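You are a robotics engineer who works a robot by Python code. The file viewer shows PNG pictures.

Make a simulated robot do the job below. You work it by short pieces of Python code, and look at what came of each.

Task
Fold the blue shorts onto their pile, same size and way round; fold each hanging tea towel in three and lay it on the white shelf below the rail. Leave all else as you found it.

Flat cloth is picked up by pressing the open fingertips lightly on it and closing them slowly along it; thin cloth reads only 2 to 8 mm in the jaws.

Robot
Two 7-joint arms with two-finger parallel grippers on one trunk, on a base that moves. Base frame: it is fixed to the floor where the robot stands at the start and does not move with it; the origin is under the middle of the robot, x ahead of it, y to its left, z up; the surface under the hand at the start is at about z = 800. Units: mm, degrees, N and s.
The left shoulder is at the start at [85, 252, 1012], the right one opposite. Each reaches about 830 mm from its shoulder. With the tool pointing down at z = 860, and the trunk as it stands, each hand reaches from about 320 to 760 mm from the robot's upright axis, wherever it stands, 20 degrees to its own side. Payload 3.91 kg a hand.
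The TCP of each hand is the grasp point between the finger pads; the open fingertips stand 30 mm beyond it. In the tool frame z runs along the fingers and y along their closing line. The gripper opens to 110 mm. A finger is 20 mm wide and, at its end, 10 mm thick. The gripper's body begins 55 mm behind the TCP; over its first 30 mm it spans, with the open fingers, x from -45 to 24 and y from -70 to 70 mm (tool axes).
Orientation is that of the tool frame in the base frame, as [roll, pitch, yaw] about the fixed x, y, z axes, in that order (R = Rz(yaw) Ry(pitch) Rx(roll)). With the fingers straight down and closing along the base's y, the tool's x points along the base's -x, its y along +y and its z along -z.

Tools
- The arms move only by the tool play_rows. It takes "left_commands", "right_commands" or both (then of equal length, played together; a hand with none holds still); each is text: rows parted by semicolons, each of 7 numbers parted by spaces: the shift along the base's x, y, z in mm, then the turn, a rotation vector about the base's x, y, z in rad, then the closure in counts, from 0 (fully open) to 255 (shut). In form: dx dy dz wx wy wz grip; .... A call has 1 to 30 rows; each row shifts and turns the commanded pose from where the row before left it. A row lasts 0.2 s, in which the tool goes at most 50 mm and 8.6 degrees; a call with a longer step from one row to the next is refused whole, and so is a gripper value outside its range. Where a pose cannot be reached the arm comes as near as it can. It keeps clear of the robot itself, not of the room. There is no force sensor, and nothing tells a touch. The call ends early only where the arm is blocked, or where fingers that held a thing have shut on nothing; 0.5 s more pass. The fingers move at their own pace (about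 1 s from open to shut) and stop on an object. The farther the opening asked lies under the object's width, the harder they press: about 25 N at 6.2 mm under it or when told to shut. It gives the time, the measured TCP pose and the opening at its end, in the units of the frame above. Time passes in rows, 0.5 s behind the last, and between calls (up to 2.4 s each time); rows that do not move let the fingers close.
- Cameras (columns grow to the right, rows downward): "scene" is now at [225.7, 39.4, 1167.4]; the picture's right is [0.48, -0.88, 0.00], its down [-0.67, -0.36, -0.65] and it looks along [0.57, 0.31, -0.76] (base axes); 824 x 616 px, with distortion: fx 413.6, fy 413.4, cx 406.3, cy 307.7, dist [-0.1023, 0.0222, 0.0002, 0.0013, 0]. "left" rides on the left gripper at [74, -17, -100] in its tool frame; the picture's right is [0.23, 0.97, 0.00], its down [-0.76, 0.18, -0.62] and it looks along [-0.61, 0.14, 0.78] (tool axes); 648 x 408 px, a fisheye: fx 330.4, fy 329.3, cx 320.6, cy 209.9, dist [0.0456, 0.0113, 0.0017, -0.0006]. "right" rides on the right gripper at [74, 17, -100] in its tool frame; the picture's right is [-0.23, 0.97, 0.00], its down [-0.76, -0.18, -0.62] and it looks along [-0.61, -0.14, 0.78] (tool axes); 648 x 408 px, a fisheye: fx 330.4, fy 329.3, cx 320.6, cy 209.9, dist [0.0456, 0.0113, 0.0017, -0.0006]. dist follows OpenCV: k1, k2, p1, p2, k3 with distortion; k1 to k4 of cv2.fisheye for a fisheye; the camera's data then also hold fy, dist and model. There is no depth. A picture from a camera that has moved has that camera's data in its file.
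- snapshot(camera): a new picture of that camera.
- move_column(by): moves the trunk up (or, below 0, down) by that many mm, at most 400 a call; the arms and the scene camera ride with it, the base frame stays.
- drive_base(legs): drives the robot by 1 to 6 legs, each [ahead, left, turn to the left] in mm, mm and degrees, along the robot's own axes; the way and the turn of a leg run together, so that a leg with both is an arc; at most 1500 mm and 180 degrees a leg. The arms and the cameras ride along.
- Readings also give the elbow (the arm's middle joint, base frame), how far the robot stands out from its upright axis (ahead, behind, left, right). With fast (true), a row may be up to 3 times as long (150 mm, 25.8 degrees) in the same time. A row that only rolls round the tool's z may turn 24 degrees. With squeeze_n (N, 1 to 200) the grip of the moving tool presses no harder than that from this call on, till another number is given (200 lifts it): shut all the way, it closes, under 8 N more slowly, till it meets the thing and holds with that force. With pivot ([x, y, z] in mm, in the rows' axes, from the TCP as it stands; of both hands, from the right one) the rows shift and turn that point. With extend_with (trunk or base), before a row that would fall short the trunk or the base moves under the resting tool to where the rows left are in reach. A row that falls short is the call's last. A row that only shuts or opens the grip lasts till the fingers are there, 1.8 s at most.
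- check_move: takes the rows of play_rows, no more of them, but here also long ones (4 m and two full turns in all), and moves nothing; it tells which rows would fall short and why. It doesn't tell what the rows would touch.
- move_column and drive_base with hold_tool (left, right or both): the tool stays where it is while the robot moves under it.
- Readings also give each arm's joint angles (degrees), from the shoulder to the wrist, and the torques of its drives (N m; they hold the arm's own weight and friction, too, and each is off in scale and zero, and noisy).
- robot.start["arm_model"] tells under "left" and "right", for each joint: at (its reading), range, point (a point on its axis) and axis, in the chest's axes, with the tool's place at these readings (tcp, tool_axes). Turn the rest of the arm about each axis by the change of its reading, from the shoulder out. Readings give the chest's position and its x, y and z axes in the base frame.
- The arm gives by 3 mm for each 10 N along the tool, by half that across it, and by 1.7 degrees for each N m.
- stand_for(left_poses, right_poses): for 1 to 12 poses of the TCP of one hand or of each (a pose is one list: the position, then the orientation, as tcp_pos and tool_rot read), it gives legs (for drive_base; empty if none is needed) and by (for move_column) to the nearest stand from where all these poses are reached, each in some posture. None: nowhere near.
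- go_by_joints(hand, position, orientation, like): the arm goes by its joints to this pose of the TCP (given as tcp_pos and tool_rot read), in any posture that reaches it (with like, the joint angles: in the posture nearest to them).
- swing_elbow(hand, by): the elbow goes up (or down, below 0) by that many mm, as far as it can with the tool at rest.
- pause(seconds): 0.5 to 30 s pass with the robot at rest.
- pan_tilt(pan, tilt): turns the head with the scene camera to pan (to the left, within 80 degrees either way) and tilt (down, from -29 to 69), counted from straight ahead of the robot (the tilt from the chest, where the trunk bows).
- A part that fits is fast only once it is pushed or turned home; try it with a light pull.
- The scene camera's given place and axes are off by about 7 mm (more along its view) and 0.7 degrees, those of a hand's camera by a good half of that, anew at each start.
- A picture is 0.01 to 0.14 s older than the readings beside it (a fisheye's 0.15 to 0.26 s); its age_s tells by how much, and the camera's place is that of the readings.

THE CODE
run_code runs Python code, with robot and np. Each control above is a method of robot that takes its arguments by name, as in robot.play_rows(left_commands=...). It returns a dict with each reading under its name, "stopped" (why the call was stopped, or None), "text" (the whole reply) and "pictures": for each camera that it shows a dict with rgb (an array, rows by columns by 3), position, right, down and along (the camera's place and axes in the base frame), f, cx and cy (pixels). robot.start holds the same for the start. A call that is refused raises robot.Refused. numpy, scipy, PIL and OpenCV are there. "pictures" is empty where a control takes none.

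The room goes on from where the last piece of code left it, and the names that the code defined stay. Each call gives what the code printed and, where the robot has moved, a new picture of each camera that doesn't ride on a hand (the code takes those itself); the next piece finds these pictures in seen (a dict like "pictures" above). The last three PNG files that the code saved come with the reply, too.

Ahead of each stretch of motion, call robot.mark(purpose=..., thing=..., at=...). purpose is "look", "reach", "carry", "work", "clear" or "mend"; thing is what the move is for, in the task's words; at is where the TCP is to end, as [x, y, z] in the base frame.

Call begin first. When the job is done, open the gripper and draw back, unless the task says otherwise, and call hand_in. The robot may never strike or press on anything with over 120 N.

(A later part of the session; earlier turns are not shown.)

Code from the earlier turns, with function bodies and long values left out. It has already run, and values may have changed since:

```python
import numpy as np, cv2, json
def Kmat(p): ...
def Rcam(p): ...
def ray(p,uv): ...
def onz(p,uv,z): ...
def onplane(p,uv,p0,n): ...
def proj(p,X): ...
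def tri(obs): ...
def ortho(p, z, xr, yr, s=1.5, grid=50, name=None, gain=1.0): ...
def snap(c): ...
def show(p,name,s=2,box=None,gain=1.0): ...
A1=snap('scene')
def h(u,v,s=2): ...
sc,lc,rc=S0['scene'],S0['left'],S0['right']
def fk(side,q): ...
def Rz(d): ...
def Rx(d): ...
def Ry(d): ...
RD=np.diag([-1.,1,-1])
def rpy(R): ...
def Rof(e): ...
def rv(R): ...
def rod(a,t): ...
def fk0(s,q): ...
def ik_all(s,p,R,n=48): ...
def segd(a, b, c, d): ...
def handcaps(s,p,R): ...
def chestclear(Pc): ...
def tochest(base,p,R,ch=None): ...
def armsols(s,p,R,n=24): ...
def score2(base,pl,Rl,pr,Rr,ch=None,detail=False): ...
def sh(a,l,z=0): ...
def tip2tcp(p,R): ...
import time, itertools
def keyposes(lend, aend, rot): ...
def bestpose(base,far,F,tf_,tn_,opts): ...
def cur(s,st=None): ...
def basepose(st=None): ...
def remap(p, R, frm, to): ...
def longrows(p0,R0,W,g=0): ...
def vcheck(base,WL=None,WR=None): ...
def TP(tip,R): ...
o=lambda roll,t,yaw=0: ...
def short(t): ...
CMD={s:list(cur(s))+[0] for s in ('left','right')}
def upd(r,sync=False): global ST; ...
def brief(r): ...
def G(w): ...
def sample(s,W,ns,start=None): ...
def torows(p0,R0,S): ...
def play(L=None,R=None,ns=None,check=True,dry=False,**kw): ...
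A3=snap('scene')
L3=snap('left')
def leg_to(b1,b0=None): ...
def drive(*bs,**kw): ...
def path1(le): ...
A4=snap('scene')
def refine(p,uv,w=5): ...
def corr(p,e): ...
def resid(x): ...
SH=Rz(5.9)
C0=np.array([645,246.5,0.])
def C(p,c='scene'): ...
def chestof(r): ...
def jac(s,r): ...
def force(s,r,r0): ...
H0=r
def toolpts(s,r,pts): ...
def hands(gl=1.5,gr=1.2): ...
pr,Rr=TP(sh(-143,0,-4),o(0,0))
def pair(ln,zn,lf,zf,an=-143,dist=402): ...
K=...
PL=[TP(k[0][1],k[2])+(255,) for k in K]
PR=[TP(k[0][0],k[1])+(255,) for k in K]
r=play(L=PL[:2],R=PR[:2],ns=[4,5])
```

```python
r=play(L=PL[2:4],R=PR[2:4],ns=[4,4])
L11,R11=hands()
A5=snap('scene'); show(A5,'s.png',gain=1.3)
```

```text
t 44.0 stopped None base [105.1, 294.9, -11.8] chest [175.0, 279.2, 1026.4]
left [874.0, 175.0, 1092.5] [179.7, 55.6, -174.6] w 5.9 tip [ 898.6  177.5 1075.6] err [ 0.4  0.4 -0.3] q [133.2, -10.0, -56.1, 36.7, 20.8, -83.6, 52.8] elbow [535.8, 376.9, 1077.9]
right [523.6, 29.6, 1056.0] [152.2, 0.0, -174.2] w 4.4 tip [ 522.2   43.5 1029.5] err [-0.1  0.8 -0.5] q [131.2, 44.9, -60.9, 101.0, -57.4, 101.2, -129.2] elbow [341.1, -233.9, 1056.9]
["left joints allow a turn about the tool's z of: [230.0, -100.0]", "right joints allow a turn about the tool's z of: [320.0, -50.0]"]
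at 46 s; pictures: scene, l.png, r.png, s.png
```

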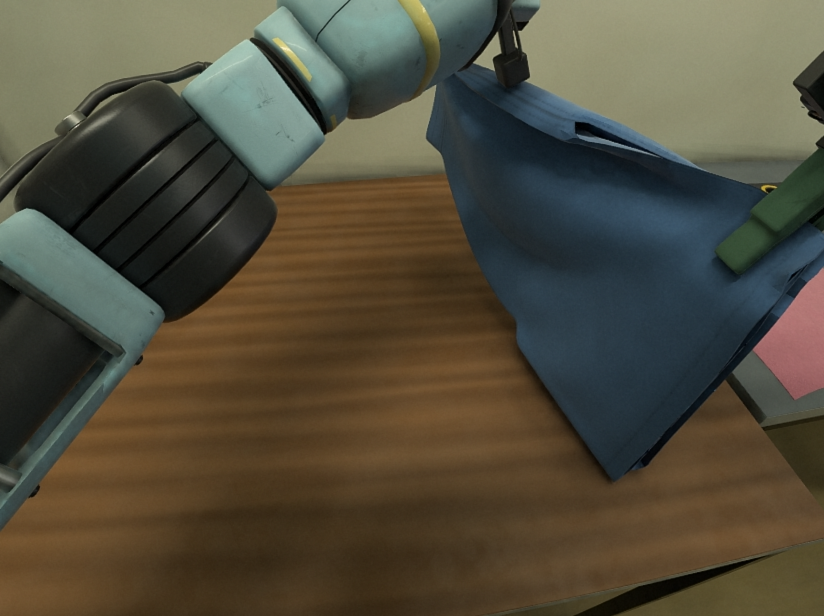

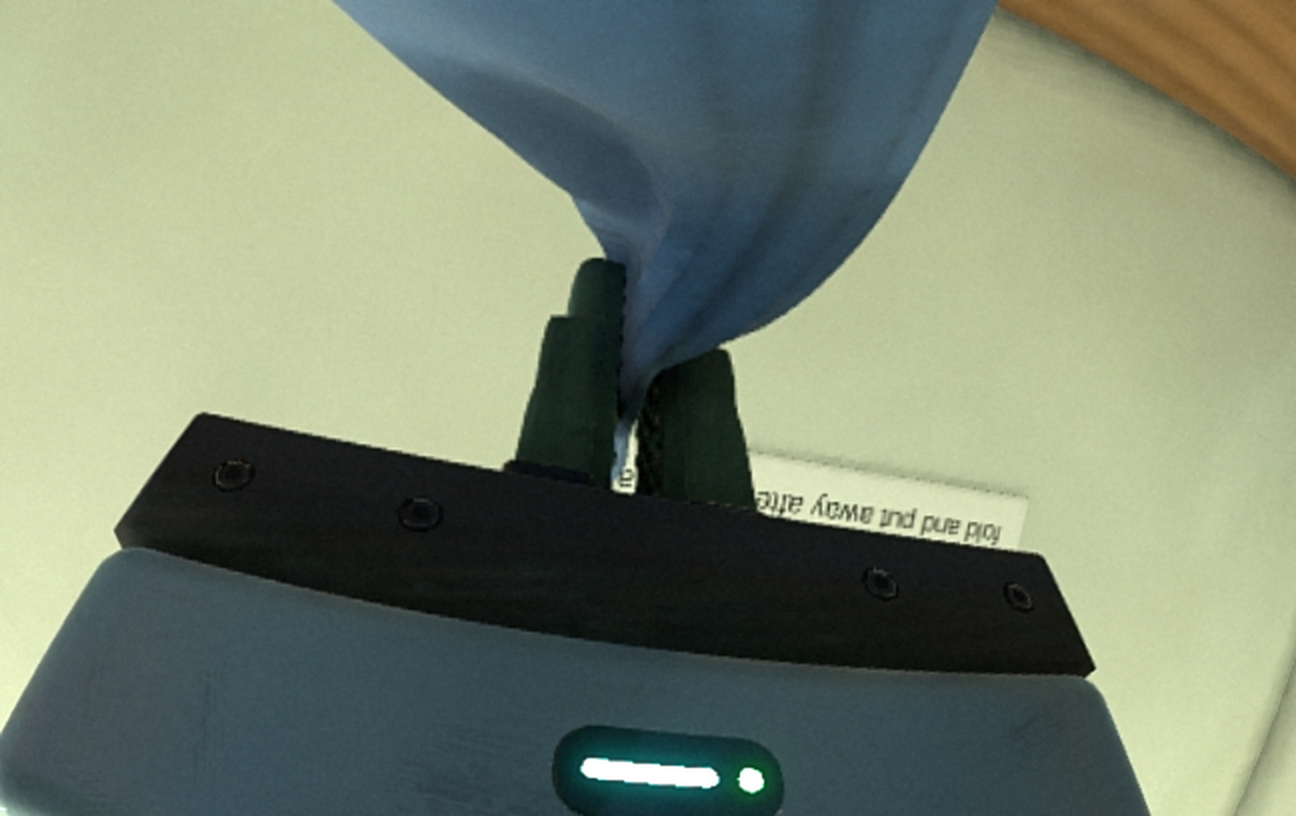

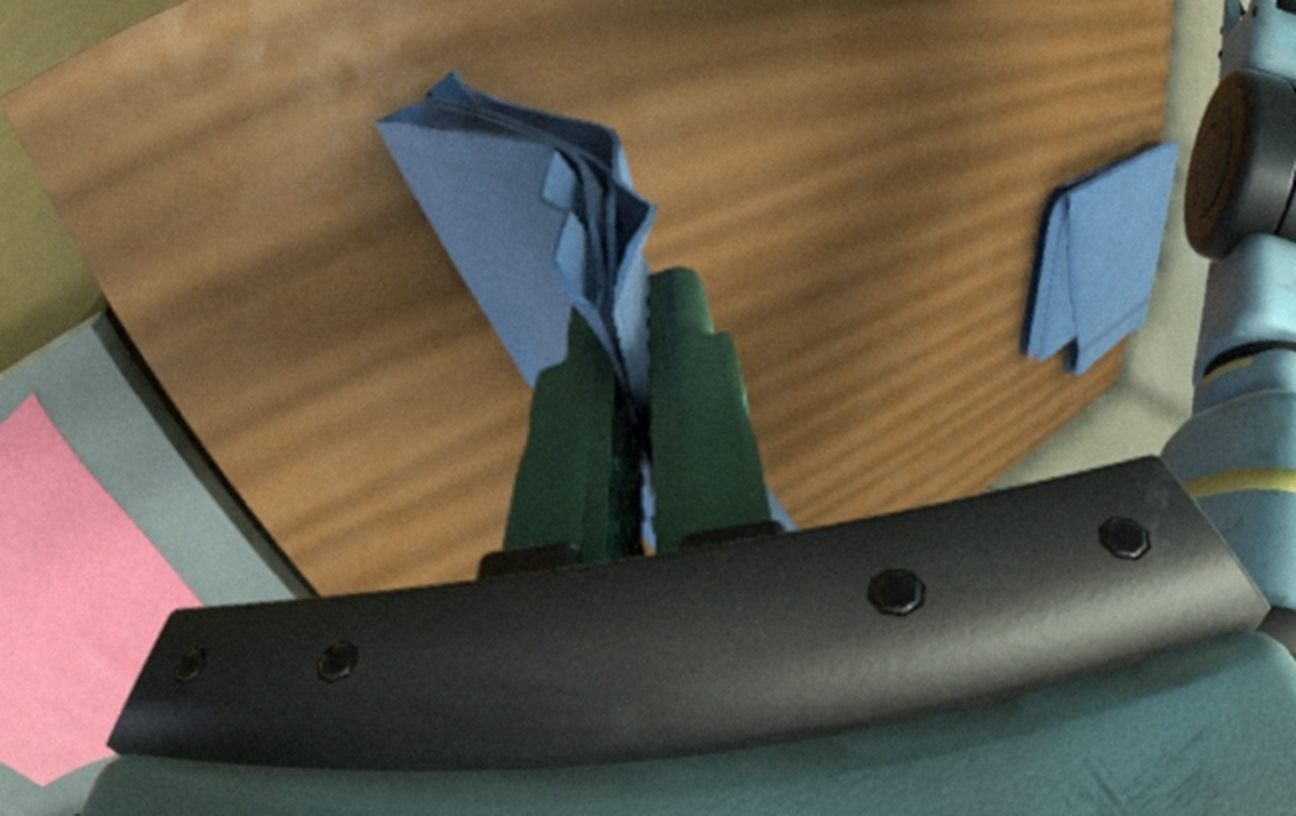

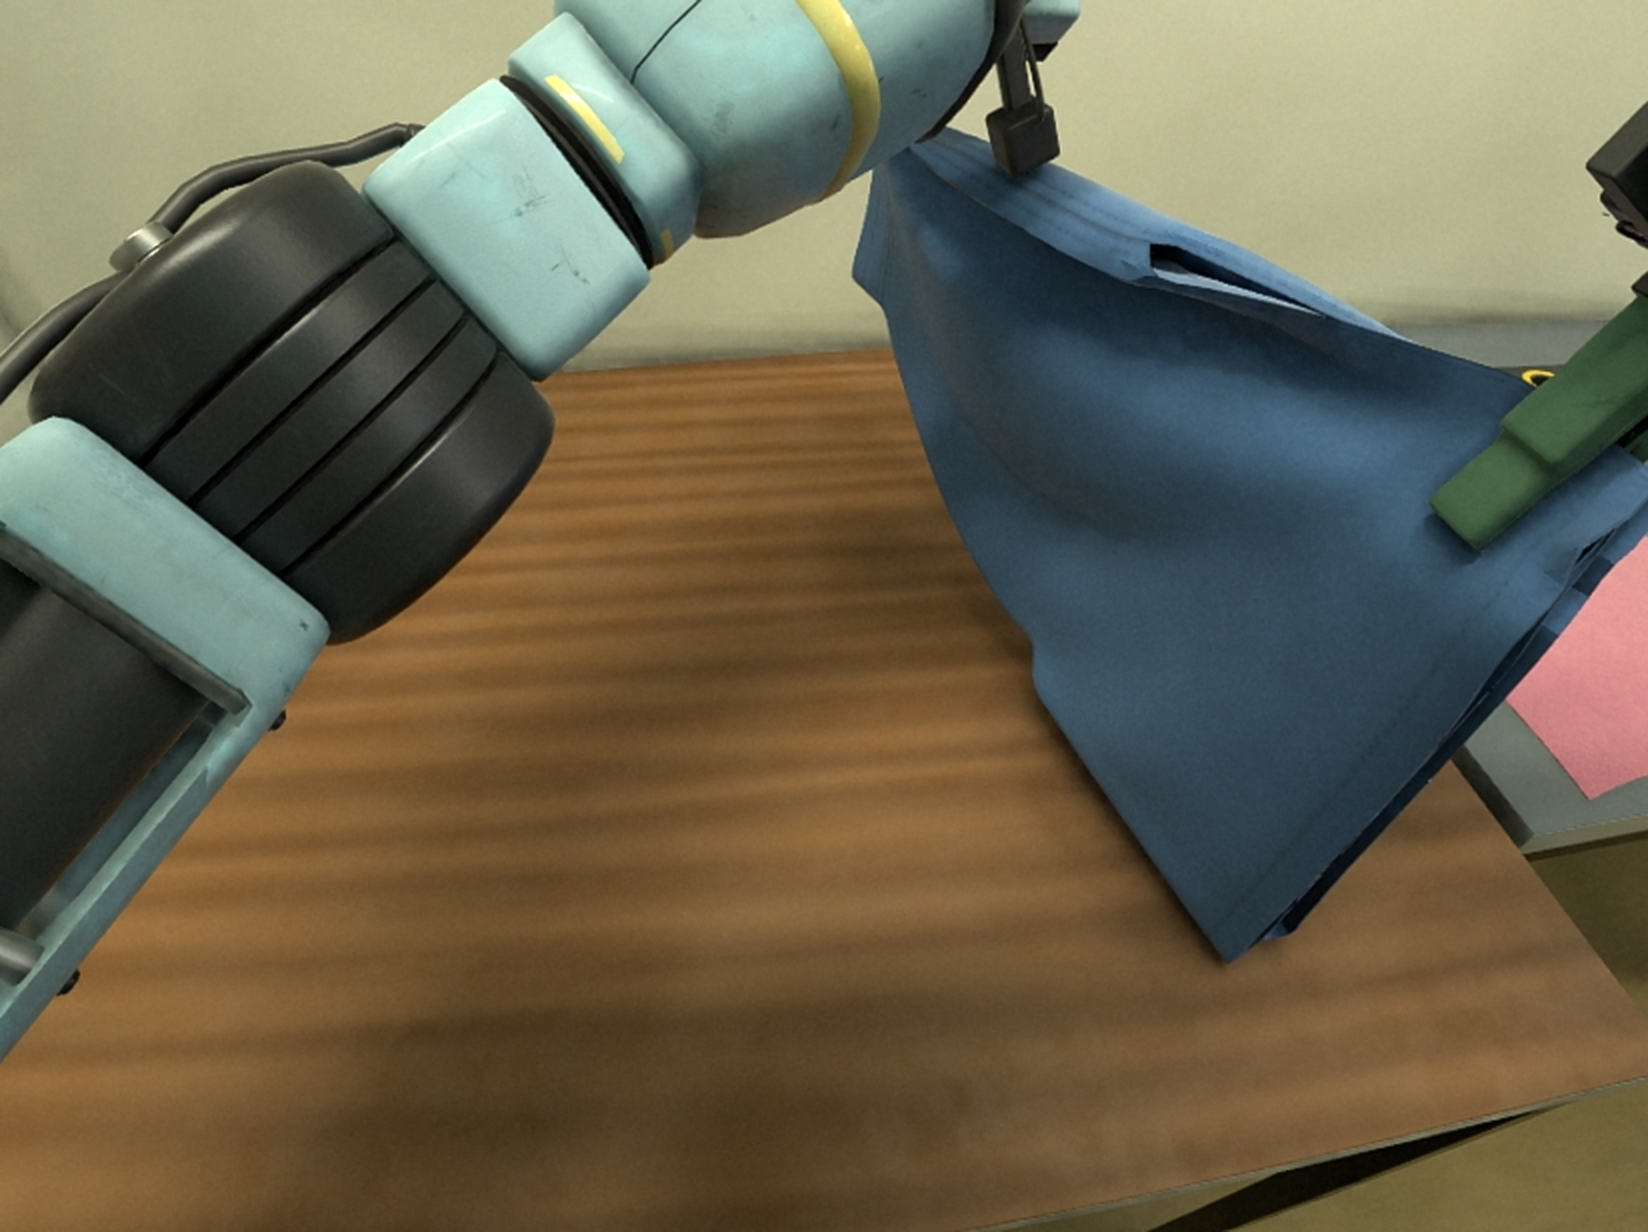

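```python
X,e=tri([(C(A5),h(1228,963)),(C(R11,'right'),h(455,72))]); print(X.round(),e, (SH.T@(X-C0)).round())
for u in [h(455,72),h(376,123)]:
    X=onz(C(R11,'right'),[u],803)[0]; print(X.round(),(SH.T@(X-C0)).round())
for u in [h(1228,963),h(1035,680)]:
    X=onz(C(A5),[u],803)[0]; print(X.round(),(SH.T@(X-C0)).round())
K2=[(pair(-160,232,-80,275),o(22,0),o(0,55)),(pair(-115,185,-50,222),o(14,0),o(0,50)),(pair(-45,100,10,125),o(0,0),o(-8,42)),(pair(35,22,80,32),o(-25,0),o(-28,32))]
PL=[TP(k[0][1],k[2])+(255,) for k in K2]; PR=[TP(k[0][0],k[1])+(255,) for k in K2]
print(vcheck(None,[p[:2] for p in PL],[p[:2] for p in PR]))
print([round(score2(basepose(),*a[:2],*b[:2])) for a,b in zip(PL,PR)])
```

```text
[474.  60. 818.] [1.4, 1.4] [-189. -168.  818.]
[476.  64. 803.] [-187. -164.  803.]
[490.  20. 803.] [-178. -210.  803.]
[478.  52. 803.] [-186. -176.  803.]
[656. 105. 803.] [  -4. -142.  803.]
every row is in reach
[56, 64, 67, 31]
at 46 s; pictures: scene
```

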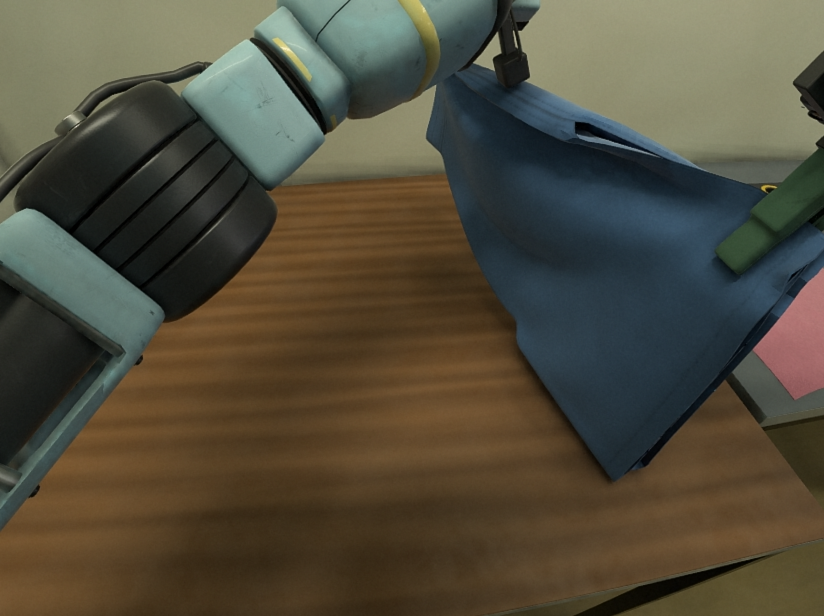

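```python
K2=[(pair(-160,222,-78,264),o(15,0),o(0,54)),(pair(-105,185,-42,222),o(6,0),o(-3,49)),(pair(-35,112,18,138),o(-6,0),o(-12,42)),(pair(45,24,90,34),o(-22,0),o(-28,32))]
PL=[TP(k[0][1],k[2])+(255,) for k in K2]; PR=[TP(k[0][0],k[1])+(255,) for k in K2]
robot.mark(purpose='work',thing='lay the folded blue shorts down',at=[float(v) for v in PR[-1][0]])
r=play(L=PL,R=PR,ns=[3,3,4,6])
L12,R12=hands()
A6=snap('scene'); show(A6,'s.png',gain=1.3)
```

```text
t 49.3 stopped None base [105.1, 294.9, -11.8] chest [175.5, 278.7, 1023.4]
left [874.0, 373.2, 855.0] [-148.1, 28.0, -157.8] w 5.9 tip [891.1 363.  832.5] err [0.3 0.6 0.5] q [94.5, 28.7, -38.1, 79.7, 46.3, -75.2, 54.8] elbow [537.0, 608.0, 879.0]
right [496.8, 288.6, 849.7] [-158.2, 0.1, -174.1] w 4.4 tip [498.  277.5 821.8] err [-0.2  0.9 -0.1] q [134.6, -10.6, -95.3, 94.0, -82.8, 104.1, -94.1] elbow [469.0, 53.1, 1061.9]
["left joints allow a turn about the tool's z of: [240.0, -160.0]", "right joints allow a turn about the tool's z of: [30.0, -70.0]"]
at 50 s; pictures: scene, l.png, r.png, s.png
```

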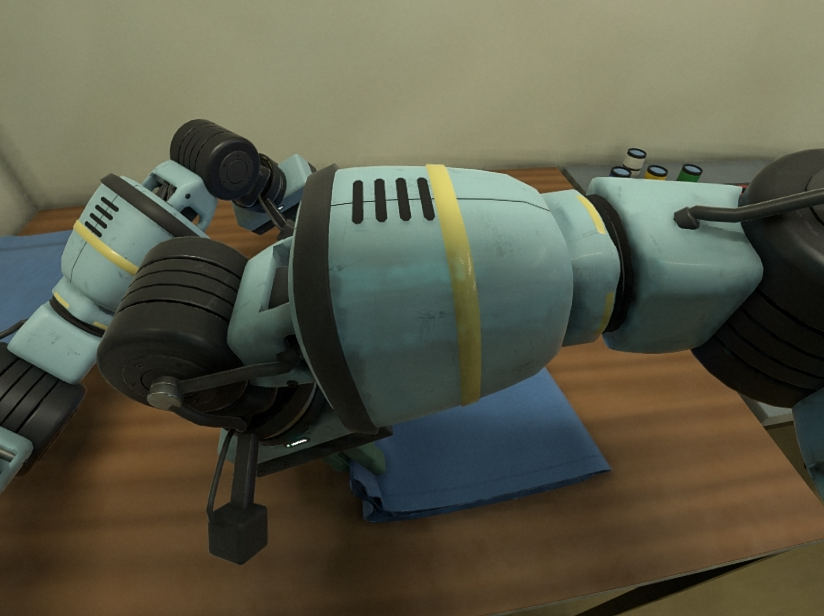

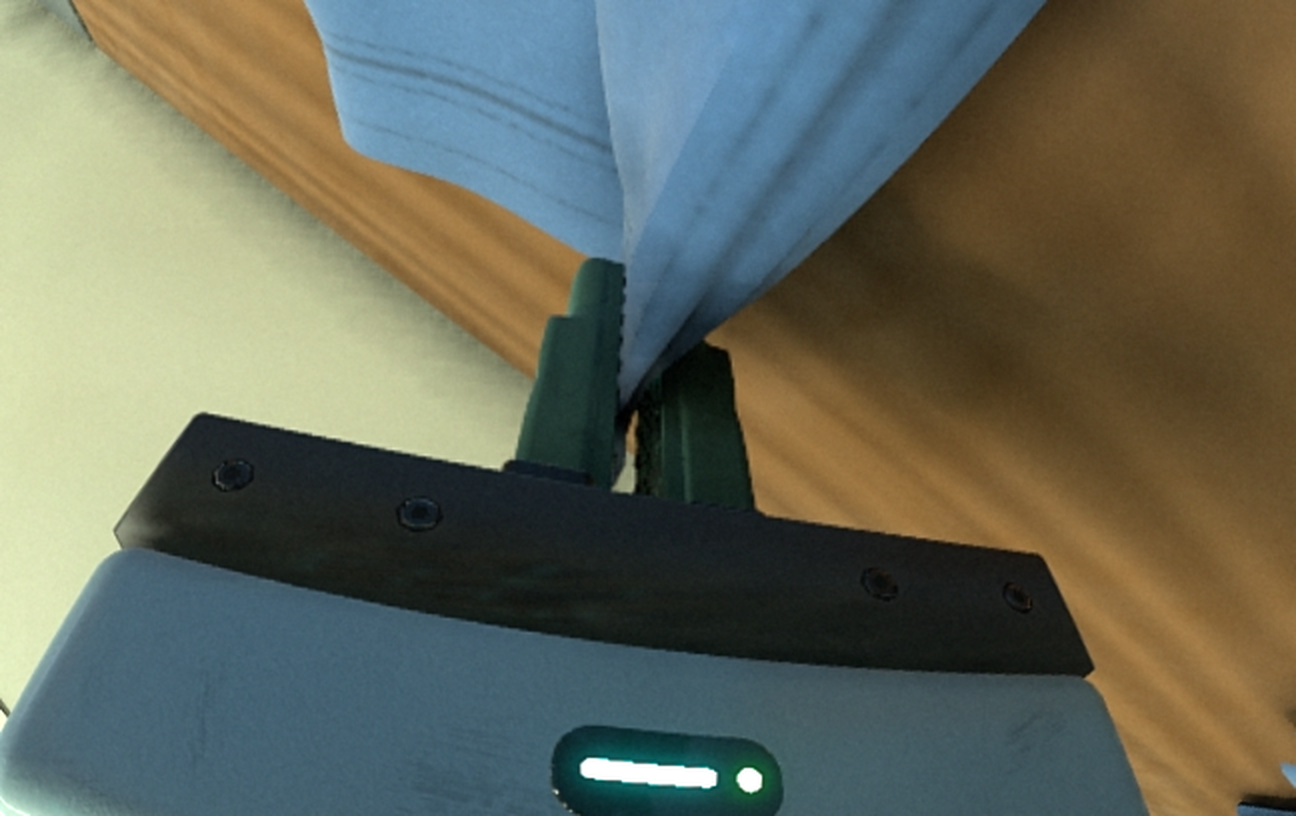

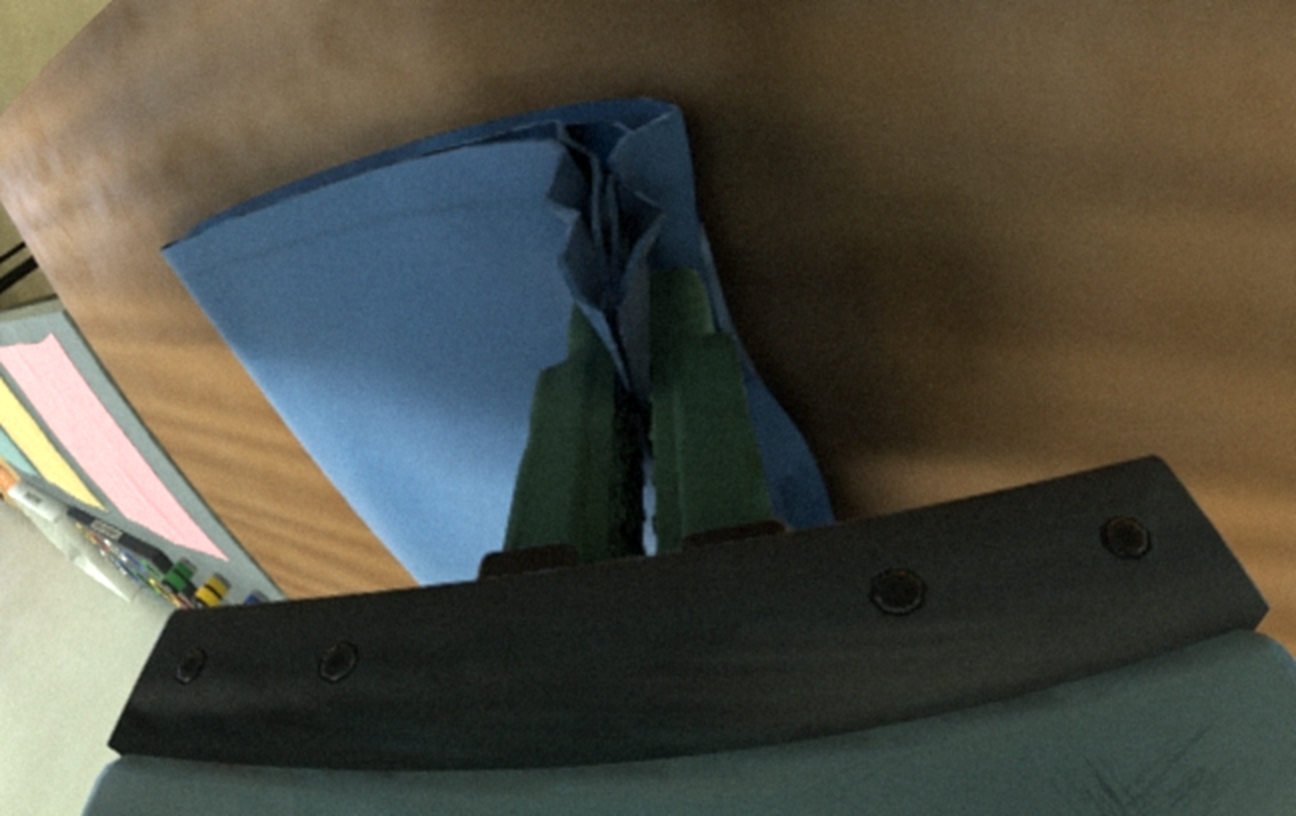

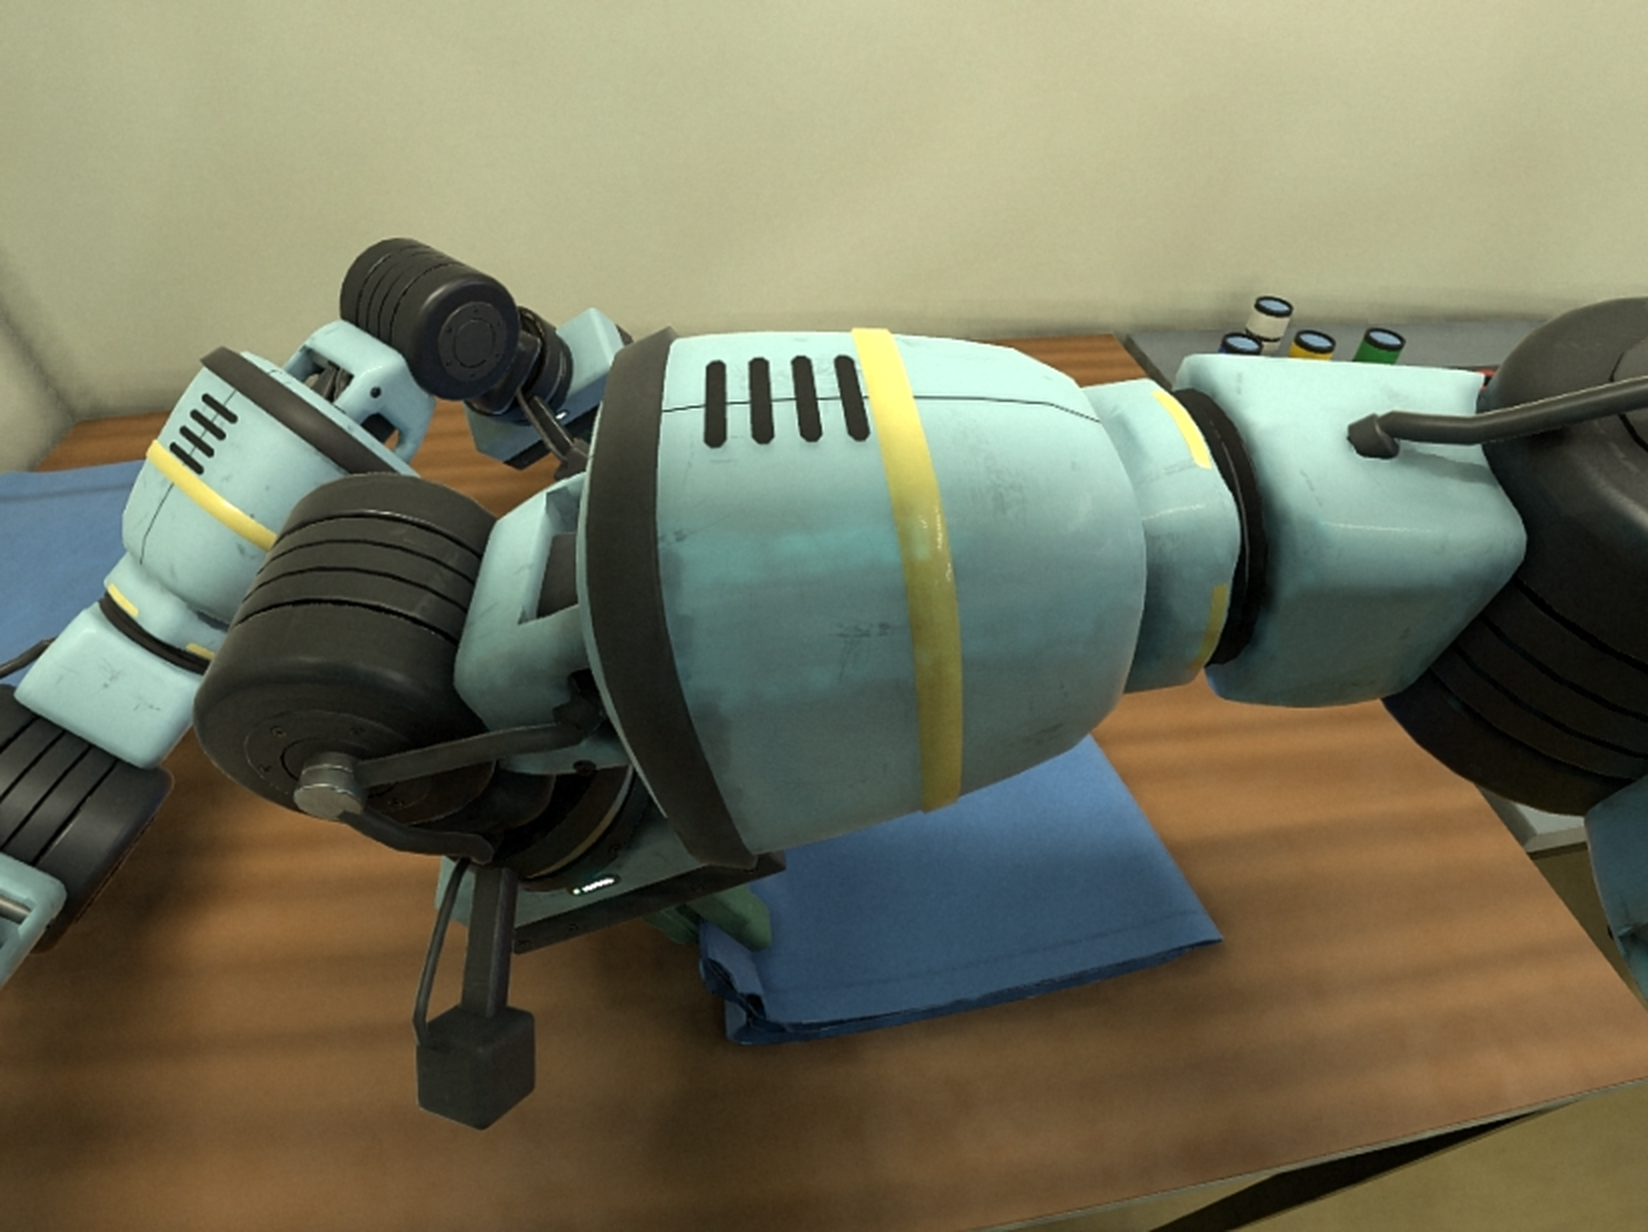

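```python
print('left force',force('left',r,H0))
robot.mark(purpose='work',thing='draw the folded blue shorts straight',at=[float(v) for v in TP(sh(-143,80,22),o(-20,0))[0]])
r=upd(robot.swing_elbow(hand='left',by=150)); brief(r)
k=pair(80,20,122,30)
r=play(L=[TP(k[1],o(-30,32))+(255,)],R=[TP(k[0],o(-18,0))+(255,)],ns=[4])
L13,R13=hands()
```

```text
left force (array([ 4.3, -5.7,  0.2]), array([-2.28,  3.41,  1.33, -0.17,  0.27,  0.33, -0.03]))
t 51.9 stopped None base [105.1, 294.9, -11.8] chest [175.5, 279.0, 1022.7]
left [874.2, 373.5, 854.1] [-147.7, 27.8, -157.8] w 5.9 tip [891.2 363.1 831.7] err [ 0.5  0.9 -0.4] q [129.6, 40.3, -99.9, 79.6, 76.8, -45.2, 72.7] elbow [549.0, 655.9, 1027.0]
right [496.8, 288.9, 849.9] [-157.8, 0.1, -174.1] w 4.4 tip [498.  277.6 822.1] err [-0.2  1.2  0.1] q [134.8, -10.9, -95.4, 93.8, -82.6, 104.4, -94.1] elbow [469.0, 54.0, 1061.9]
t 53.7 stopped None base [105.1, 294.9, -11.8] chest [175.3, 278.9, 1024.1]
left [870.6, 405.5, 850.1] [-146.1, 27.1, -157.1] w 5.9 tip [887.6 394.5 827.9] err [-0.1  0.2  0.1] q [129.0, 45.3, -100.1, 81.8, 79.0, -42.7, 69.6] elbow [536.0, 681.9, 1025.1]
right [493.8, 321.3, 846.4] [-161.9, 0.1, -174.3] w 4.4 tip [494.8 312.  817.9] err [ 0.2  0.7 -0.1] q [123.7, -14.1, -86.6, 90.2, -92.4, 111.8, -93.5] elbow [471.0, 72.0, 1006.9]
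["left joints allow a turn about the tool's z of: [240.0, -100.0]", "right joints allow a turn about the tool's z of: [260.0, -70.0]"]
at 54 s; pictures: scene, l.png, r.png
```

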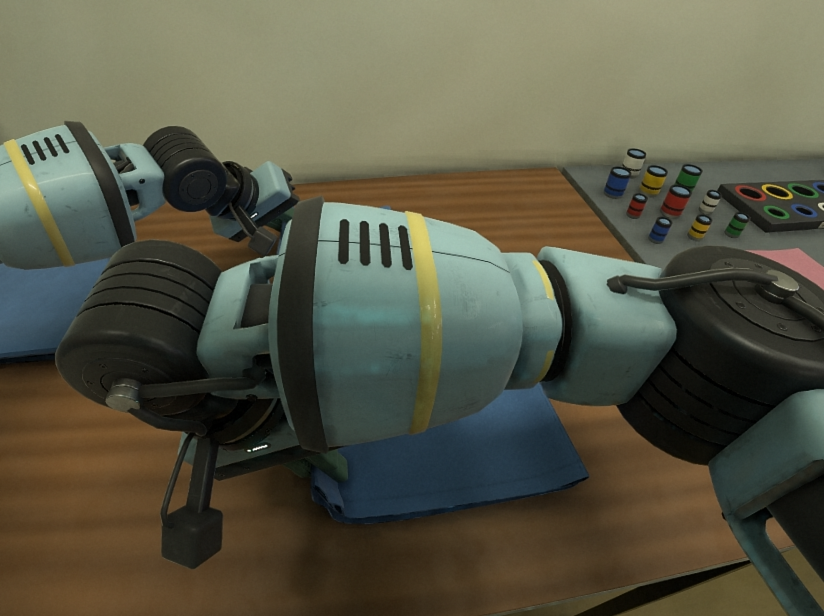

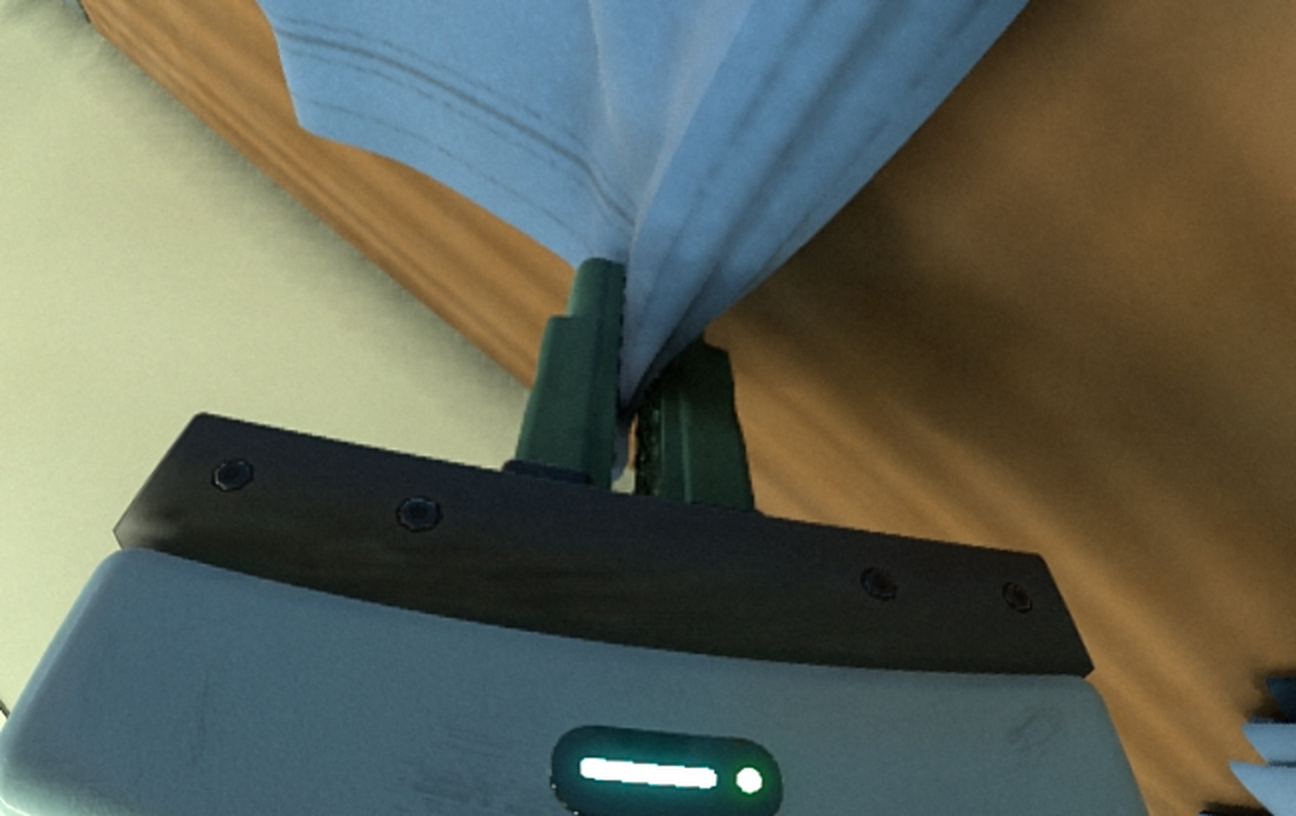

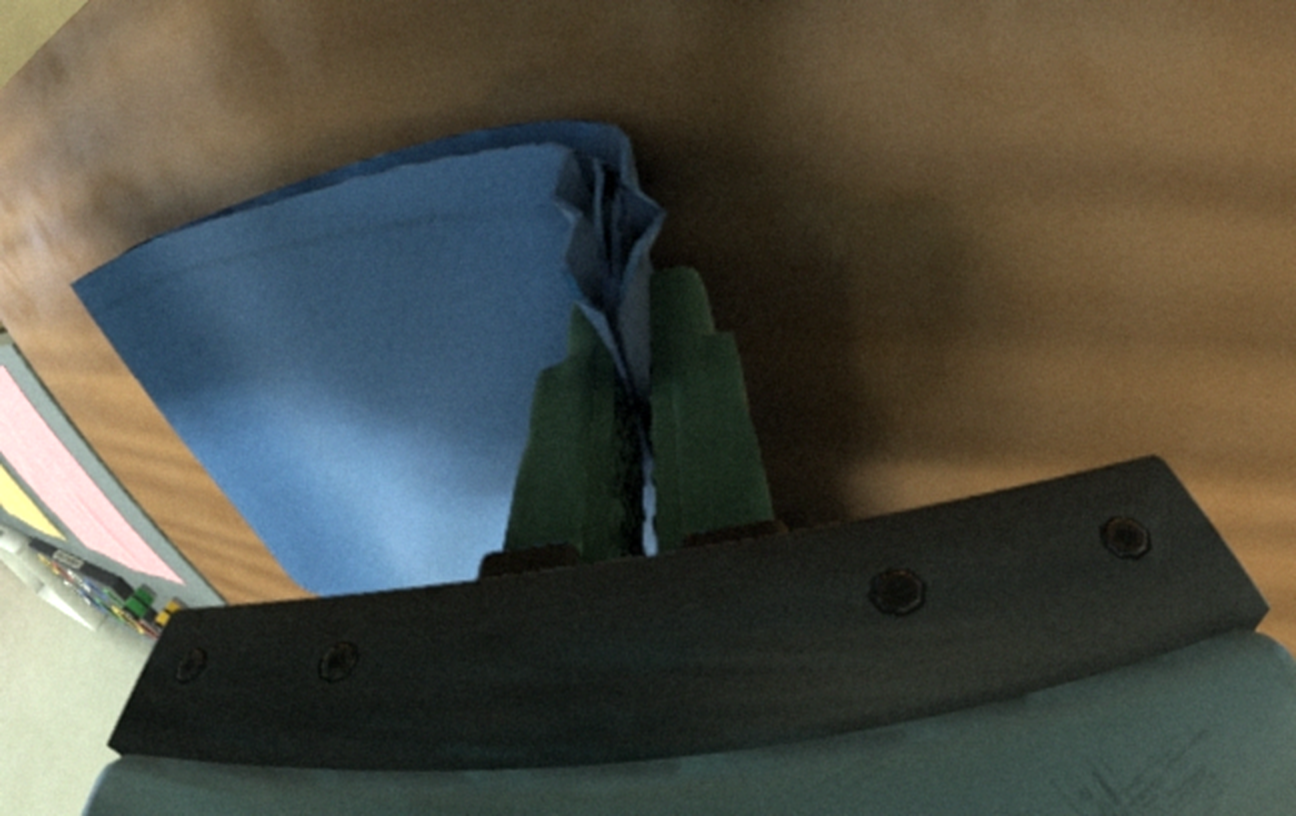

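```python
z6=lambda u,v:[(u+.5)/6-.5+266,(v+.5)/6-.5+206]
z7=lambda u,v:[(u+.5)/7-.5+125,(v+.5)/7-.5+65]
for nm,obs in [('NL',[(C(A3),z6(282,400)),(C(sc),z7(86,432)),(C(lc,'left'),h(1186,552)),(C(R11,'right'),h(1174,143))]),
  ('waistR',[(C(A3),z6(1085,346)),(C(sc),z7(1163,166)),(C(R11,'right'),h(1078,373)),(C(A4),[110,226])]),
  ('waistL',[(C(A3),z6(762,231)),(C(L3,'left'),h(1175,652)),(C(R11,'right'),h(1145,322))]),
  ('hem1',[(C(A3),z6(1175,474)),(C(sc),z7(1307,309)),(C(R11,'right'),h(1040,361))]),
  ('hem2',[(C(A3),z6(1194,511)),(C(sc),z7(1340,350)),(C(R11,'right'),h(1028,358))]),
  ('NR',[(C(A3),z6(778,640)),(C(sc),z7(830,607)),(C(L3,'left'),h(1150,453)),(C(R11,'right'),h(1068,192))]),
  ('tabFL',[(C(A3),z6(920,213)),(C(R11,'right'),h(1120,380)),(C(A4),[38,211])]),
  ('rail mount',[(C(A3),[71,65]),(C(A1),h(786,355))]),
  ]:
    X,e=tri(obs); print(nm,X.round(),e,[onz(p,uv,828)[0][:2].round(0).tolist() for p,uv in obs])
print('table left edge',onz(C(A3),[[181,329],z6(0,550),z6(920,213)],801).round(), onz(C(R11,'right'),[h(1173,20),h(1167,130),h(1120,380)],801).round())
print('shelf',onz(C(A3),[[225,429]],790).round(),onz(C(A1),[h(877,1037),h(785,830),h(0,907)],790).round())
```

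```text
NL [640. 893. 815.] [0.3, 2.7, 0.6, 2.7] [[625.0, 865.0], [628.0, 868.0], [628.0, 868.0], [631.0, 850.0]]
waistR [911. 715. 820.] [0.3, 0.9, 0.6, 0.9] [[896.0, 701.0], [895.0, 698.0], [899.0, 696.0], [898.0, 706.0]]
waistL [898. 909. 820.] [1.6, 3.9, 2.4] [[883.0, 889.0], [888.0, 898.0], [887.0, 882.0]]
hem1 [857. 615. 815.] [0.4, 0.7, 0.3] [[835.0, 596.0], [833.0, 592.0], [841.0, 590.0]]
hem2 [850. 599. 807.] [0.5, 0.5, 0.1] [[818.0, 572.0], [816.0, 567.0], [827.0, 562.0]]
NR [655. 601. 823.] [1.0, 0.6, 1.1, 1.7] [[650.0, 596.0], [649.0, 594.0], [652.0, 593.0], [650.0, 589.0]]
tabFL [1022.  935.  793.] [1.2, 1.7, 0.5] [[953.0, 860.0], [970.0, 846.0], [961.0, 873.0]]
rail mount [ 277.  914. 1262.] [1.8, 1.8] [[-224.0, -6425.0], [-1214.0, -10723.0]]
table left edge [[ 323.  853.  801.]
 [ 508.  870.  801.]
 [1005.  916.  801.]] [[ 488.  866.  801.]
 [ 625.  890.  801.]
 [1013.  919.  801.]]
shelf [[298. 546. 790.]] [[ 295.  553.  790.]
 [ 267.  850.  790.]
 [-466.  788.  790.]]
at 54 s; pictures: none, as the robot has not moved
```

```python
PF=Rz(3.4); PO=np.array([640,893,820.])
def pl_(u,v,z): return PO+PF@np.array([u,v,z],float)
def o3(F,pitch,tilt,yaw=-90): return F@Ry(-pitch)@Rx(tilt)@Rz(yaw)@RD
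b0=basepose()
for tl,tr in [(15,25),(20,30),(10,30)]:
    a=TP(sh(22,110,5),o3(SH,0,tl)); b=TP(sh(22,-60,5),o3(SH,0,tr))
    print('pinch',tl,tr,score2(b0,*a,*b,detail=True))
res=[]
for base in itertools.product([140,170,200],[260,300],[10,20,30,40]):
    row=[]
    for (u,z,pitches) in [(262,235,[60,75,90]),(190,150,[60,75]),(50,28,[45,60])]:
        best=(-999,)
        for pt in pitches:
            for tl,tr in [(15,25),(20,35)]:
                a=TP(pl_(u,-68,z),o3(PF,pt,tl)); b=TP(pl_(u,-238,z),o3(PF,pt,tr))
                v=score2(base,*a,*b)
                if v>best[0]+2: best=(round(v),pt,tl,tr)
        row.append(best)
    res.append((min(t[0] for t in row),base,row))
res.sort(key=lambda t:-t[0])
for t in res[:10]: print(t)
```

```text
pinch 15 25 (np.float64(25.655385249639707), array([ 139.,   27., -108.,   95.,   99.,  -93.,   -7.]), array([ 147.,    8., -130.,   73.,  150.,  -54.,  108.]))
pinch 20 30 (np.float64(19.113011835130564), array([ 146.,   21., -120.,   92.,  107.,  -88.,   -9.]), array([ 147.,    9., -132.,   73.,  -22.,   52.,  -79.]))
pinch 10 30 (np.float64(56.636435456447145), array([ 141.,   30., -110.,   98.,  101.,  -86.,   -8.]), array([ 140.,   14., -118.,   73.,  141.,  -57.,  111.]))
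(32, (140, 300, 20), [(32, 75, 20, 35), (32, 60, 20, 35), (32, 45, 20, 35)])
(32, (170, 260, 30), [(32, 90, 20, 35), (32, 60, 20, 35), (32, 45, 20, 35)])
(32, (170, 300, 20), [(32, 60, 20, 35), (32, 60, 20, 35), (32, 45, 20, 35)])
(32, (170, 300, 30), [(32, 75, 20, 35), (32, 60, 20, 35), (32, 45, 20, 35)])
(32, (200, 260, 20), [(32, 75, 20, 35), (32, 60, 20, 35), (32, 45, 20, 35)])
(32, (200, 260, 30), [(32, 75, 20, 35), (32, 60, 20, 35), (32, 45, 20, 35)])
(32, (200, 300, 20), [(32, 60, 20, 35), (32, 60, 20, 35), (32, 45, 20, 35)])
(32, (200, 300, 30), [(32, 60, 20, 35), (32, 60, 20, 35), (32, 45, 20, 35)])
(32, (200, 300, 40), [(32, 90, 20, 35), (32, 60, 20, 35), (32, 45, 20, 35)])
(22, (170, 260, 20), [(22, 90, 20, 35), (32, 60, 20, 35), (32, 45, 20, 35)])
at 54 s; pictures: none, as the robot has not moved
```

```python
pl,Rl,_=CMD['left']; pr,Rr,_=CMD['right']
L=[(pl-3*Rl[:,2],Rl,G(36)),(pl-55*Rl[:,2],Rl,G(70)),TP(sh(160,195,140),SH@Rx(-10)@Ry(-15)@Rz(-30)@RD)+(0,),TP(sh(60,190,150),o3(SH,0,0,-75))+(0,)]
R=[(pr-3*Rr[:,2],Rr,G(40)),(pr+[5,8,58],o(-10,0),G(80)),TP(sh(-95,10,140),SH@Rx(8)@Rz(-30)@RD)+(0,),TP(sh(-10,-110,150),o3(SH,0,22,-75))+(0,)]
robot.mark(purpose='clear',thing='blue shorts',at=[float(v) for v in R[-1][0]])
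r=play(L=L,R=R,ns=[2,3,6,8])
L14,R14=hands()
A7=snap('scene'); ortho(C(A7),806,(400,1050),(-50,600),s=2,name='o1.png',gain=1.4)
```

```text
left max step [20.6 10.1]
Traceback (most recent call last):
  File "code28", line 6, in <module>
    r=play(L=L,R=R,ns=[2,3,6,8])
  File "code12", line 51, in play
    r=upd(robot.play_rows(**a,**kw))
          ~~~~~~~~~~~~~~~^^^^^^^^^^
Refused: row 8 steps farther than a row can; nothing moved
at 54 s; pictures: scene
```

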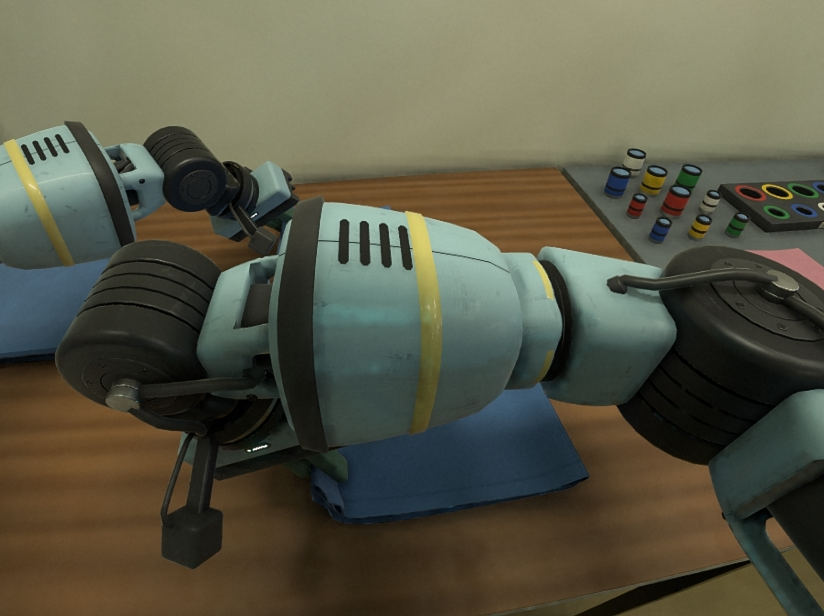

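```python
r=play(L=L,R=R,ns=[2,3,8,9])
L14,R14=hands()
A7=snap('scene'); ortho(C(A7),806,(400,1050),(-50,600),s=2,name='o1.png',gain=1.4)
```

```text
t 59.1 stopped None base [105.1, 294.9, -11.8] chest [175.3, 279.0, 1023.7]
left [685.4, 442.7, 978.0] [-179.9, 0.2, 110.7] w 109.9 tip [685.4 442.6 948. ] err [0.2 1.  0. ] q [148.5, 46.8, -96.0, 95.3, 107.1, -99.3, -8.5] elbow [512.8, 693.1, 1108.0]
right [647.2, 126.1, 975.6] [174.1, -21.0, 112.1] w 109.5 tip [646.  137.2 947.7] err [-0.3  1.2 -0.2] q [131.5, 22.2, -75.2, 78.5, -70.8, 93.5, -62.0] elbow [428.8, -132.0, 1055.1]
["left joints allow a turn about the tool's z of: [160.0, -180.0]", "right joints allow a turn about the tool's z of: [260.0, -110.0]"]
at 59 s; pictures: scene, l.png, r.png, o1.png
```

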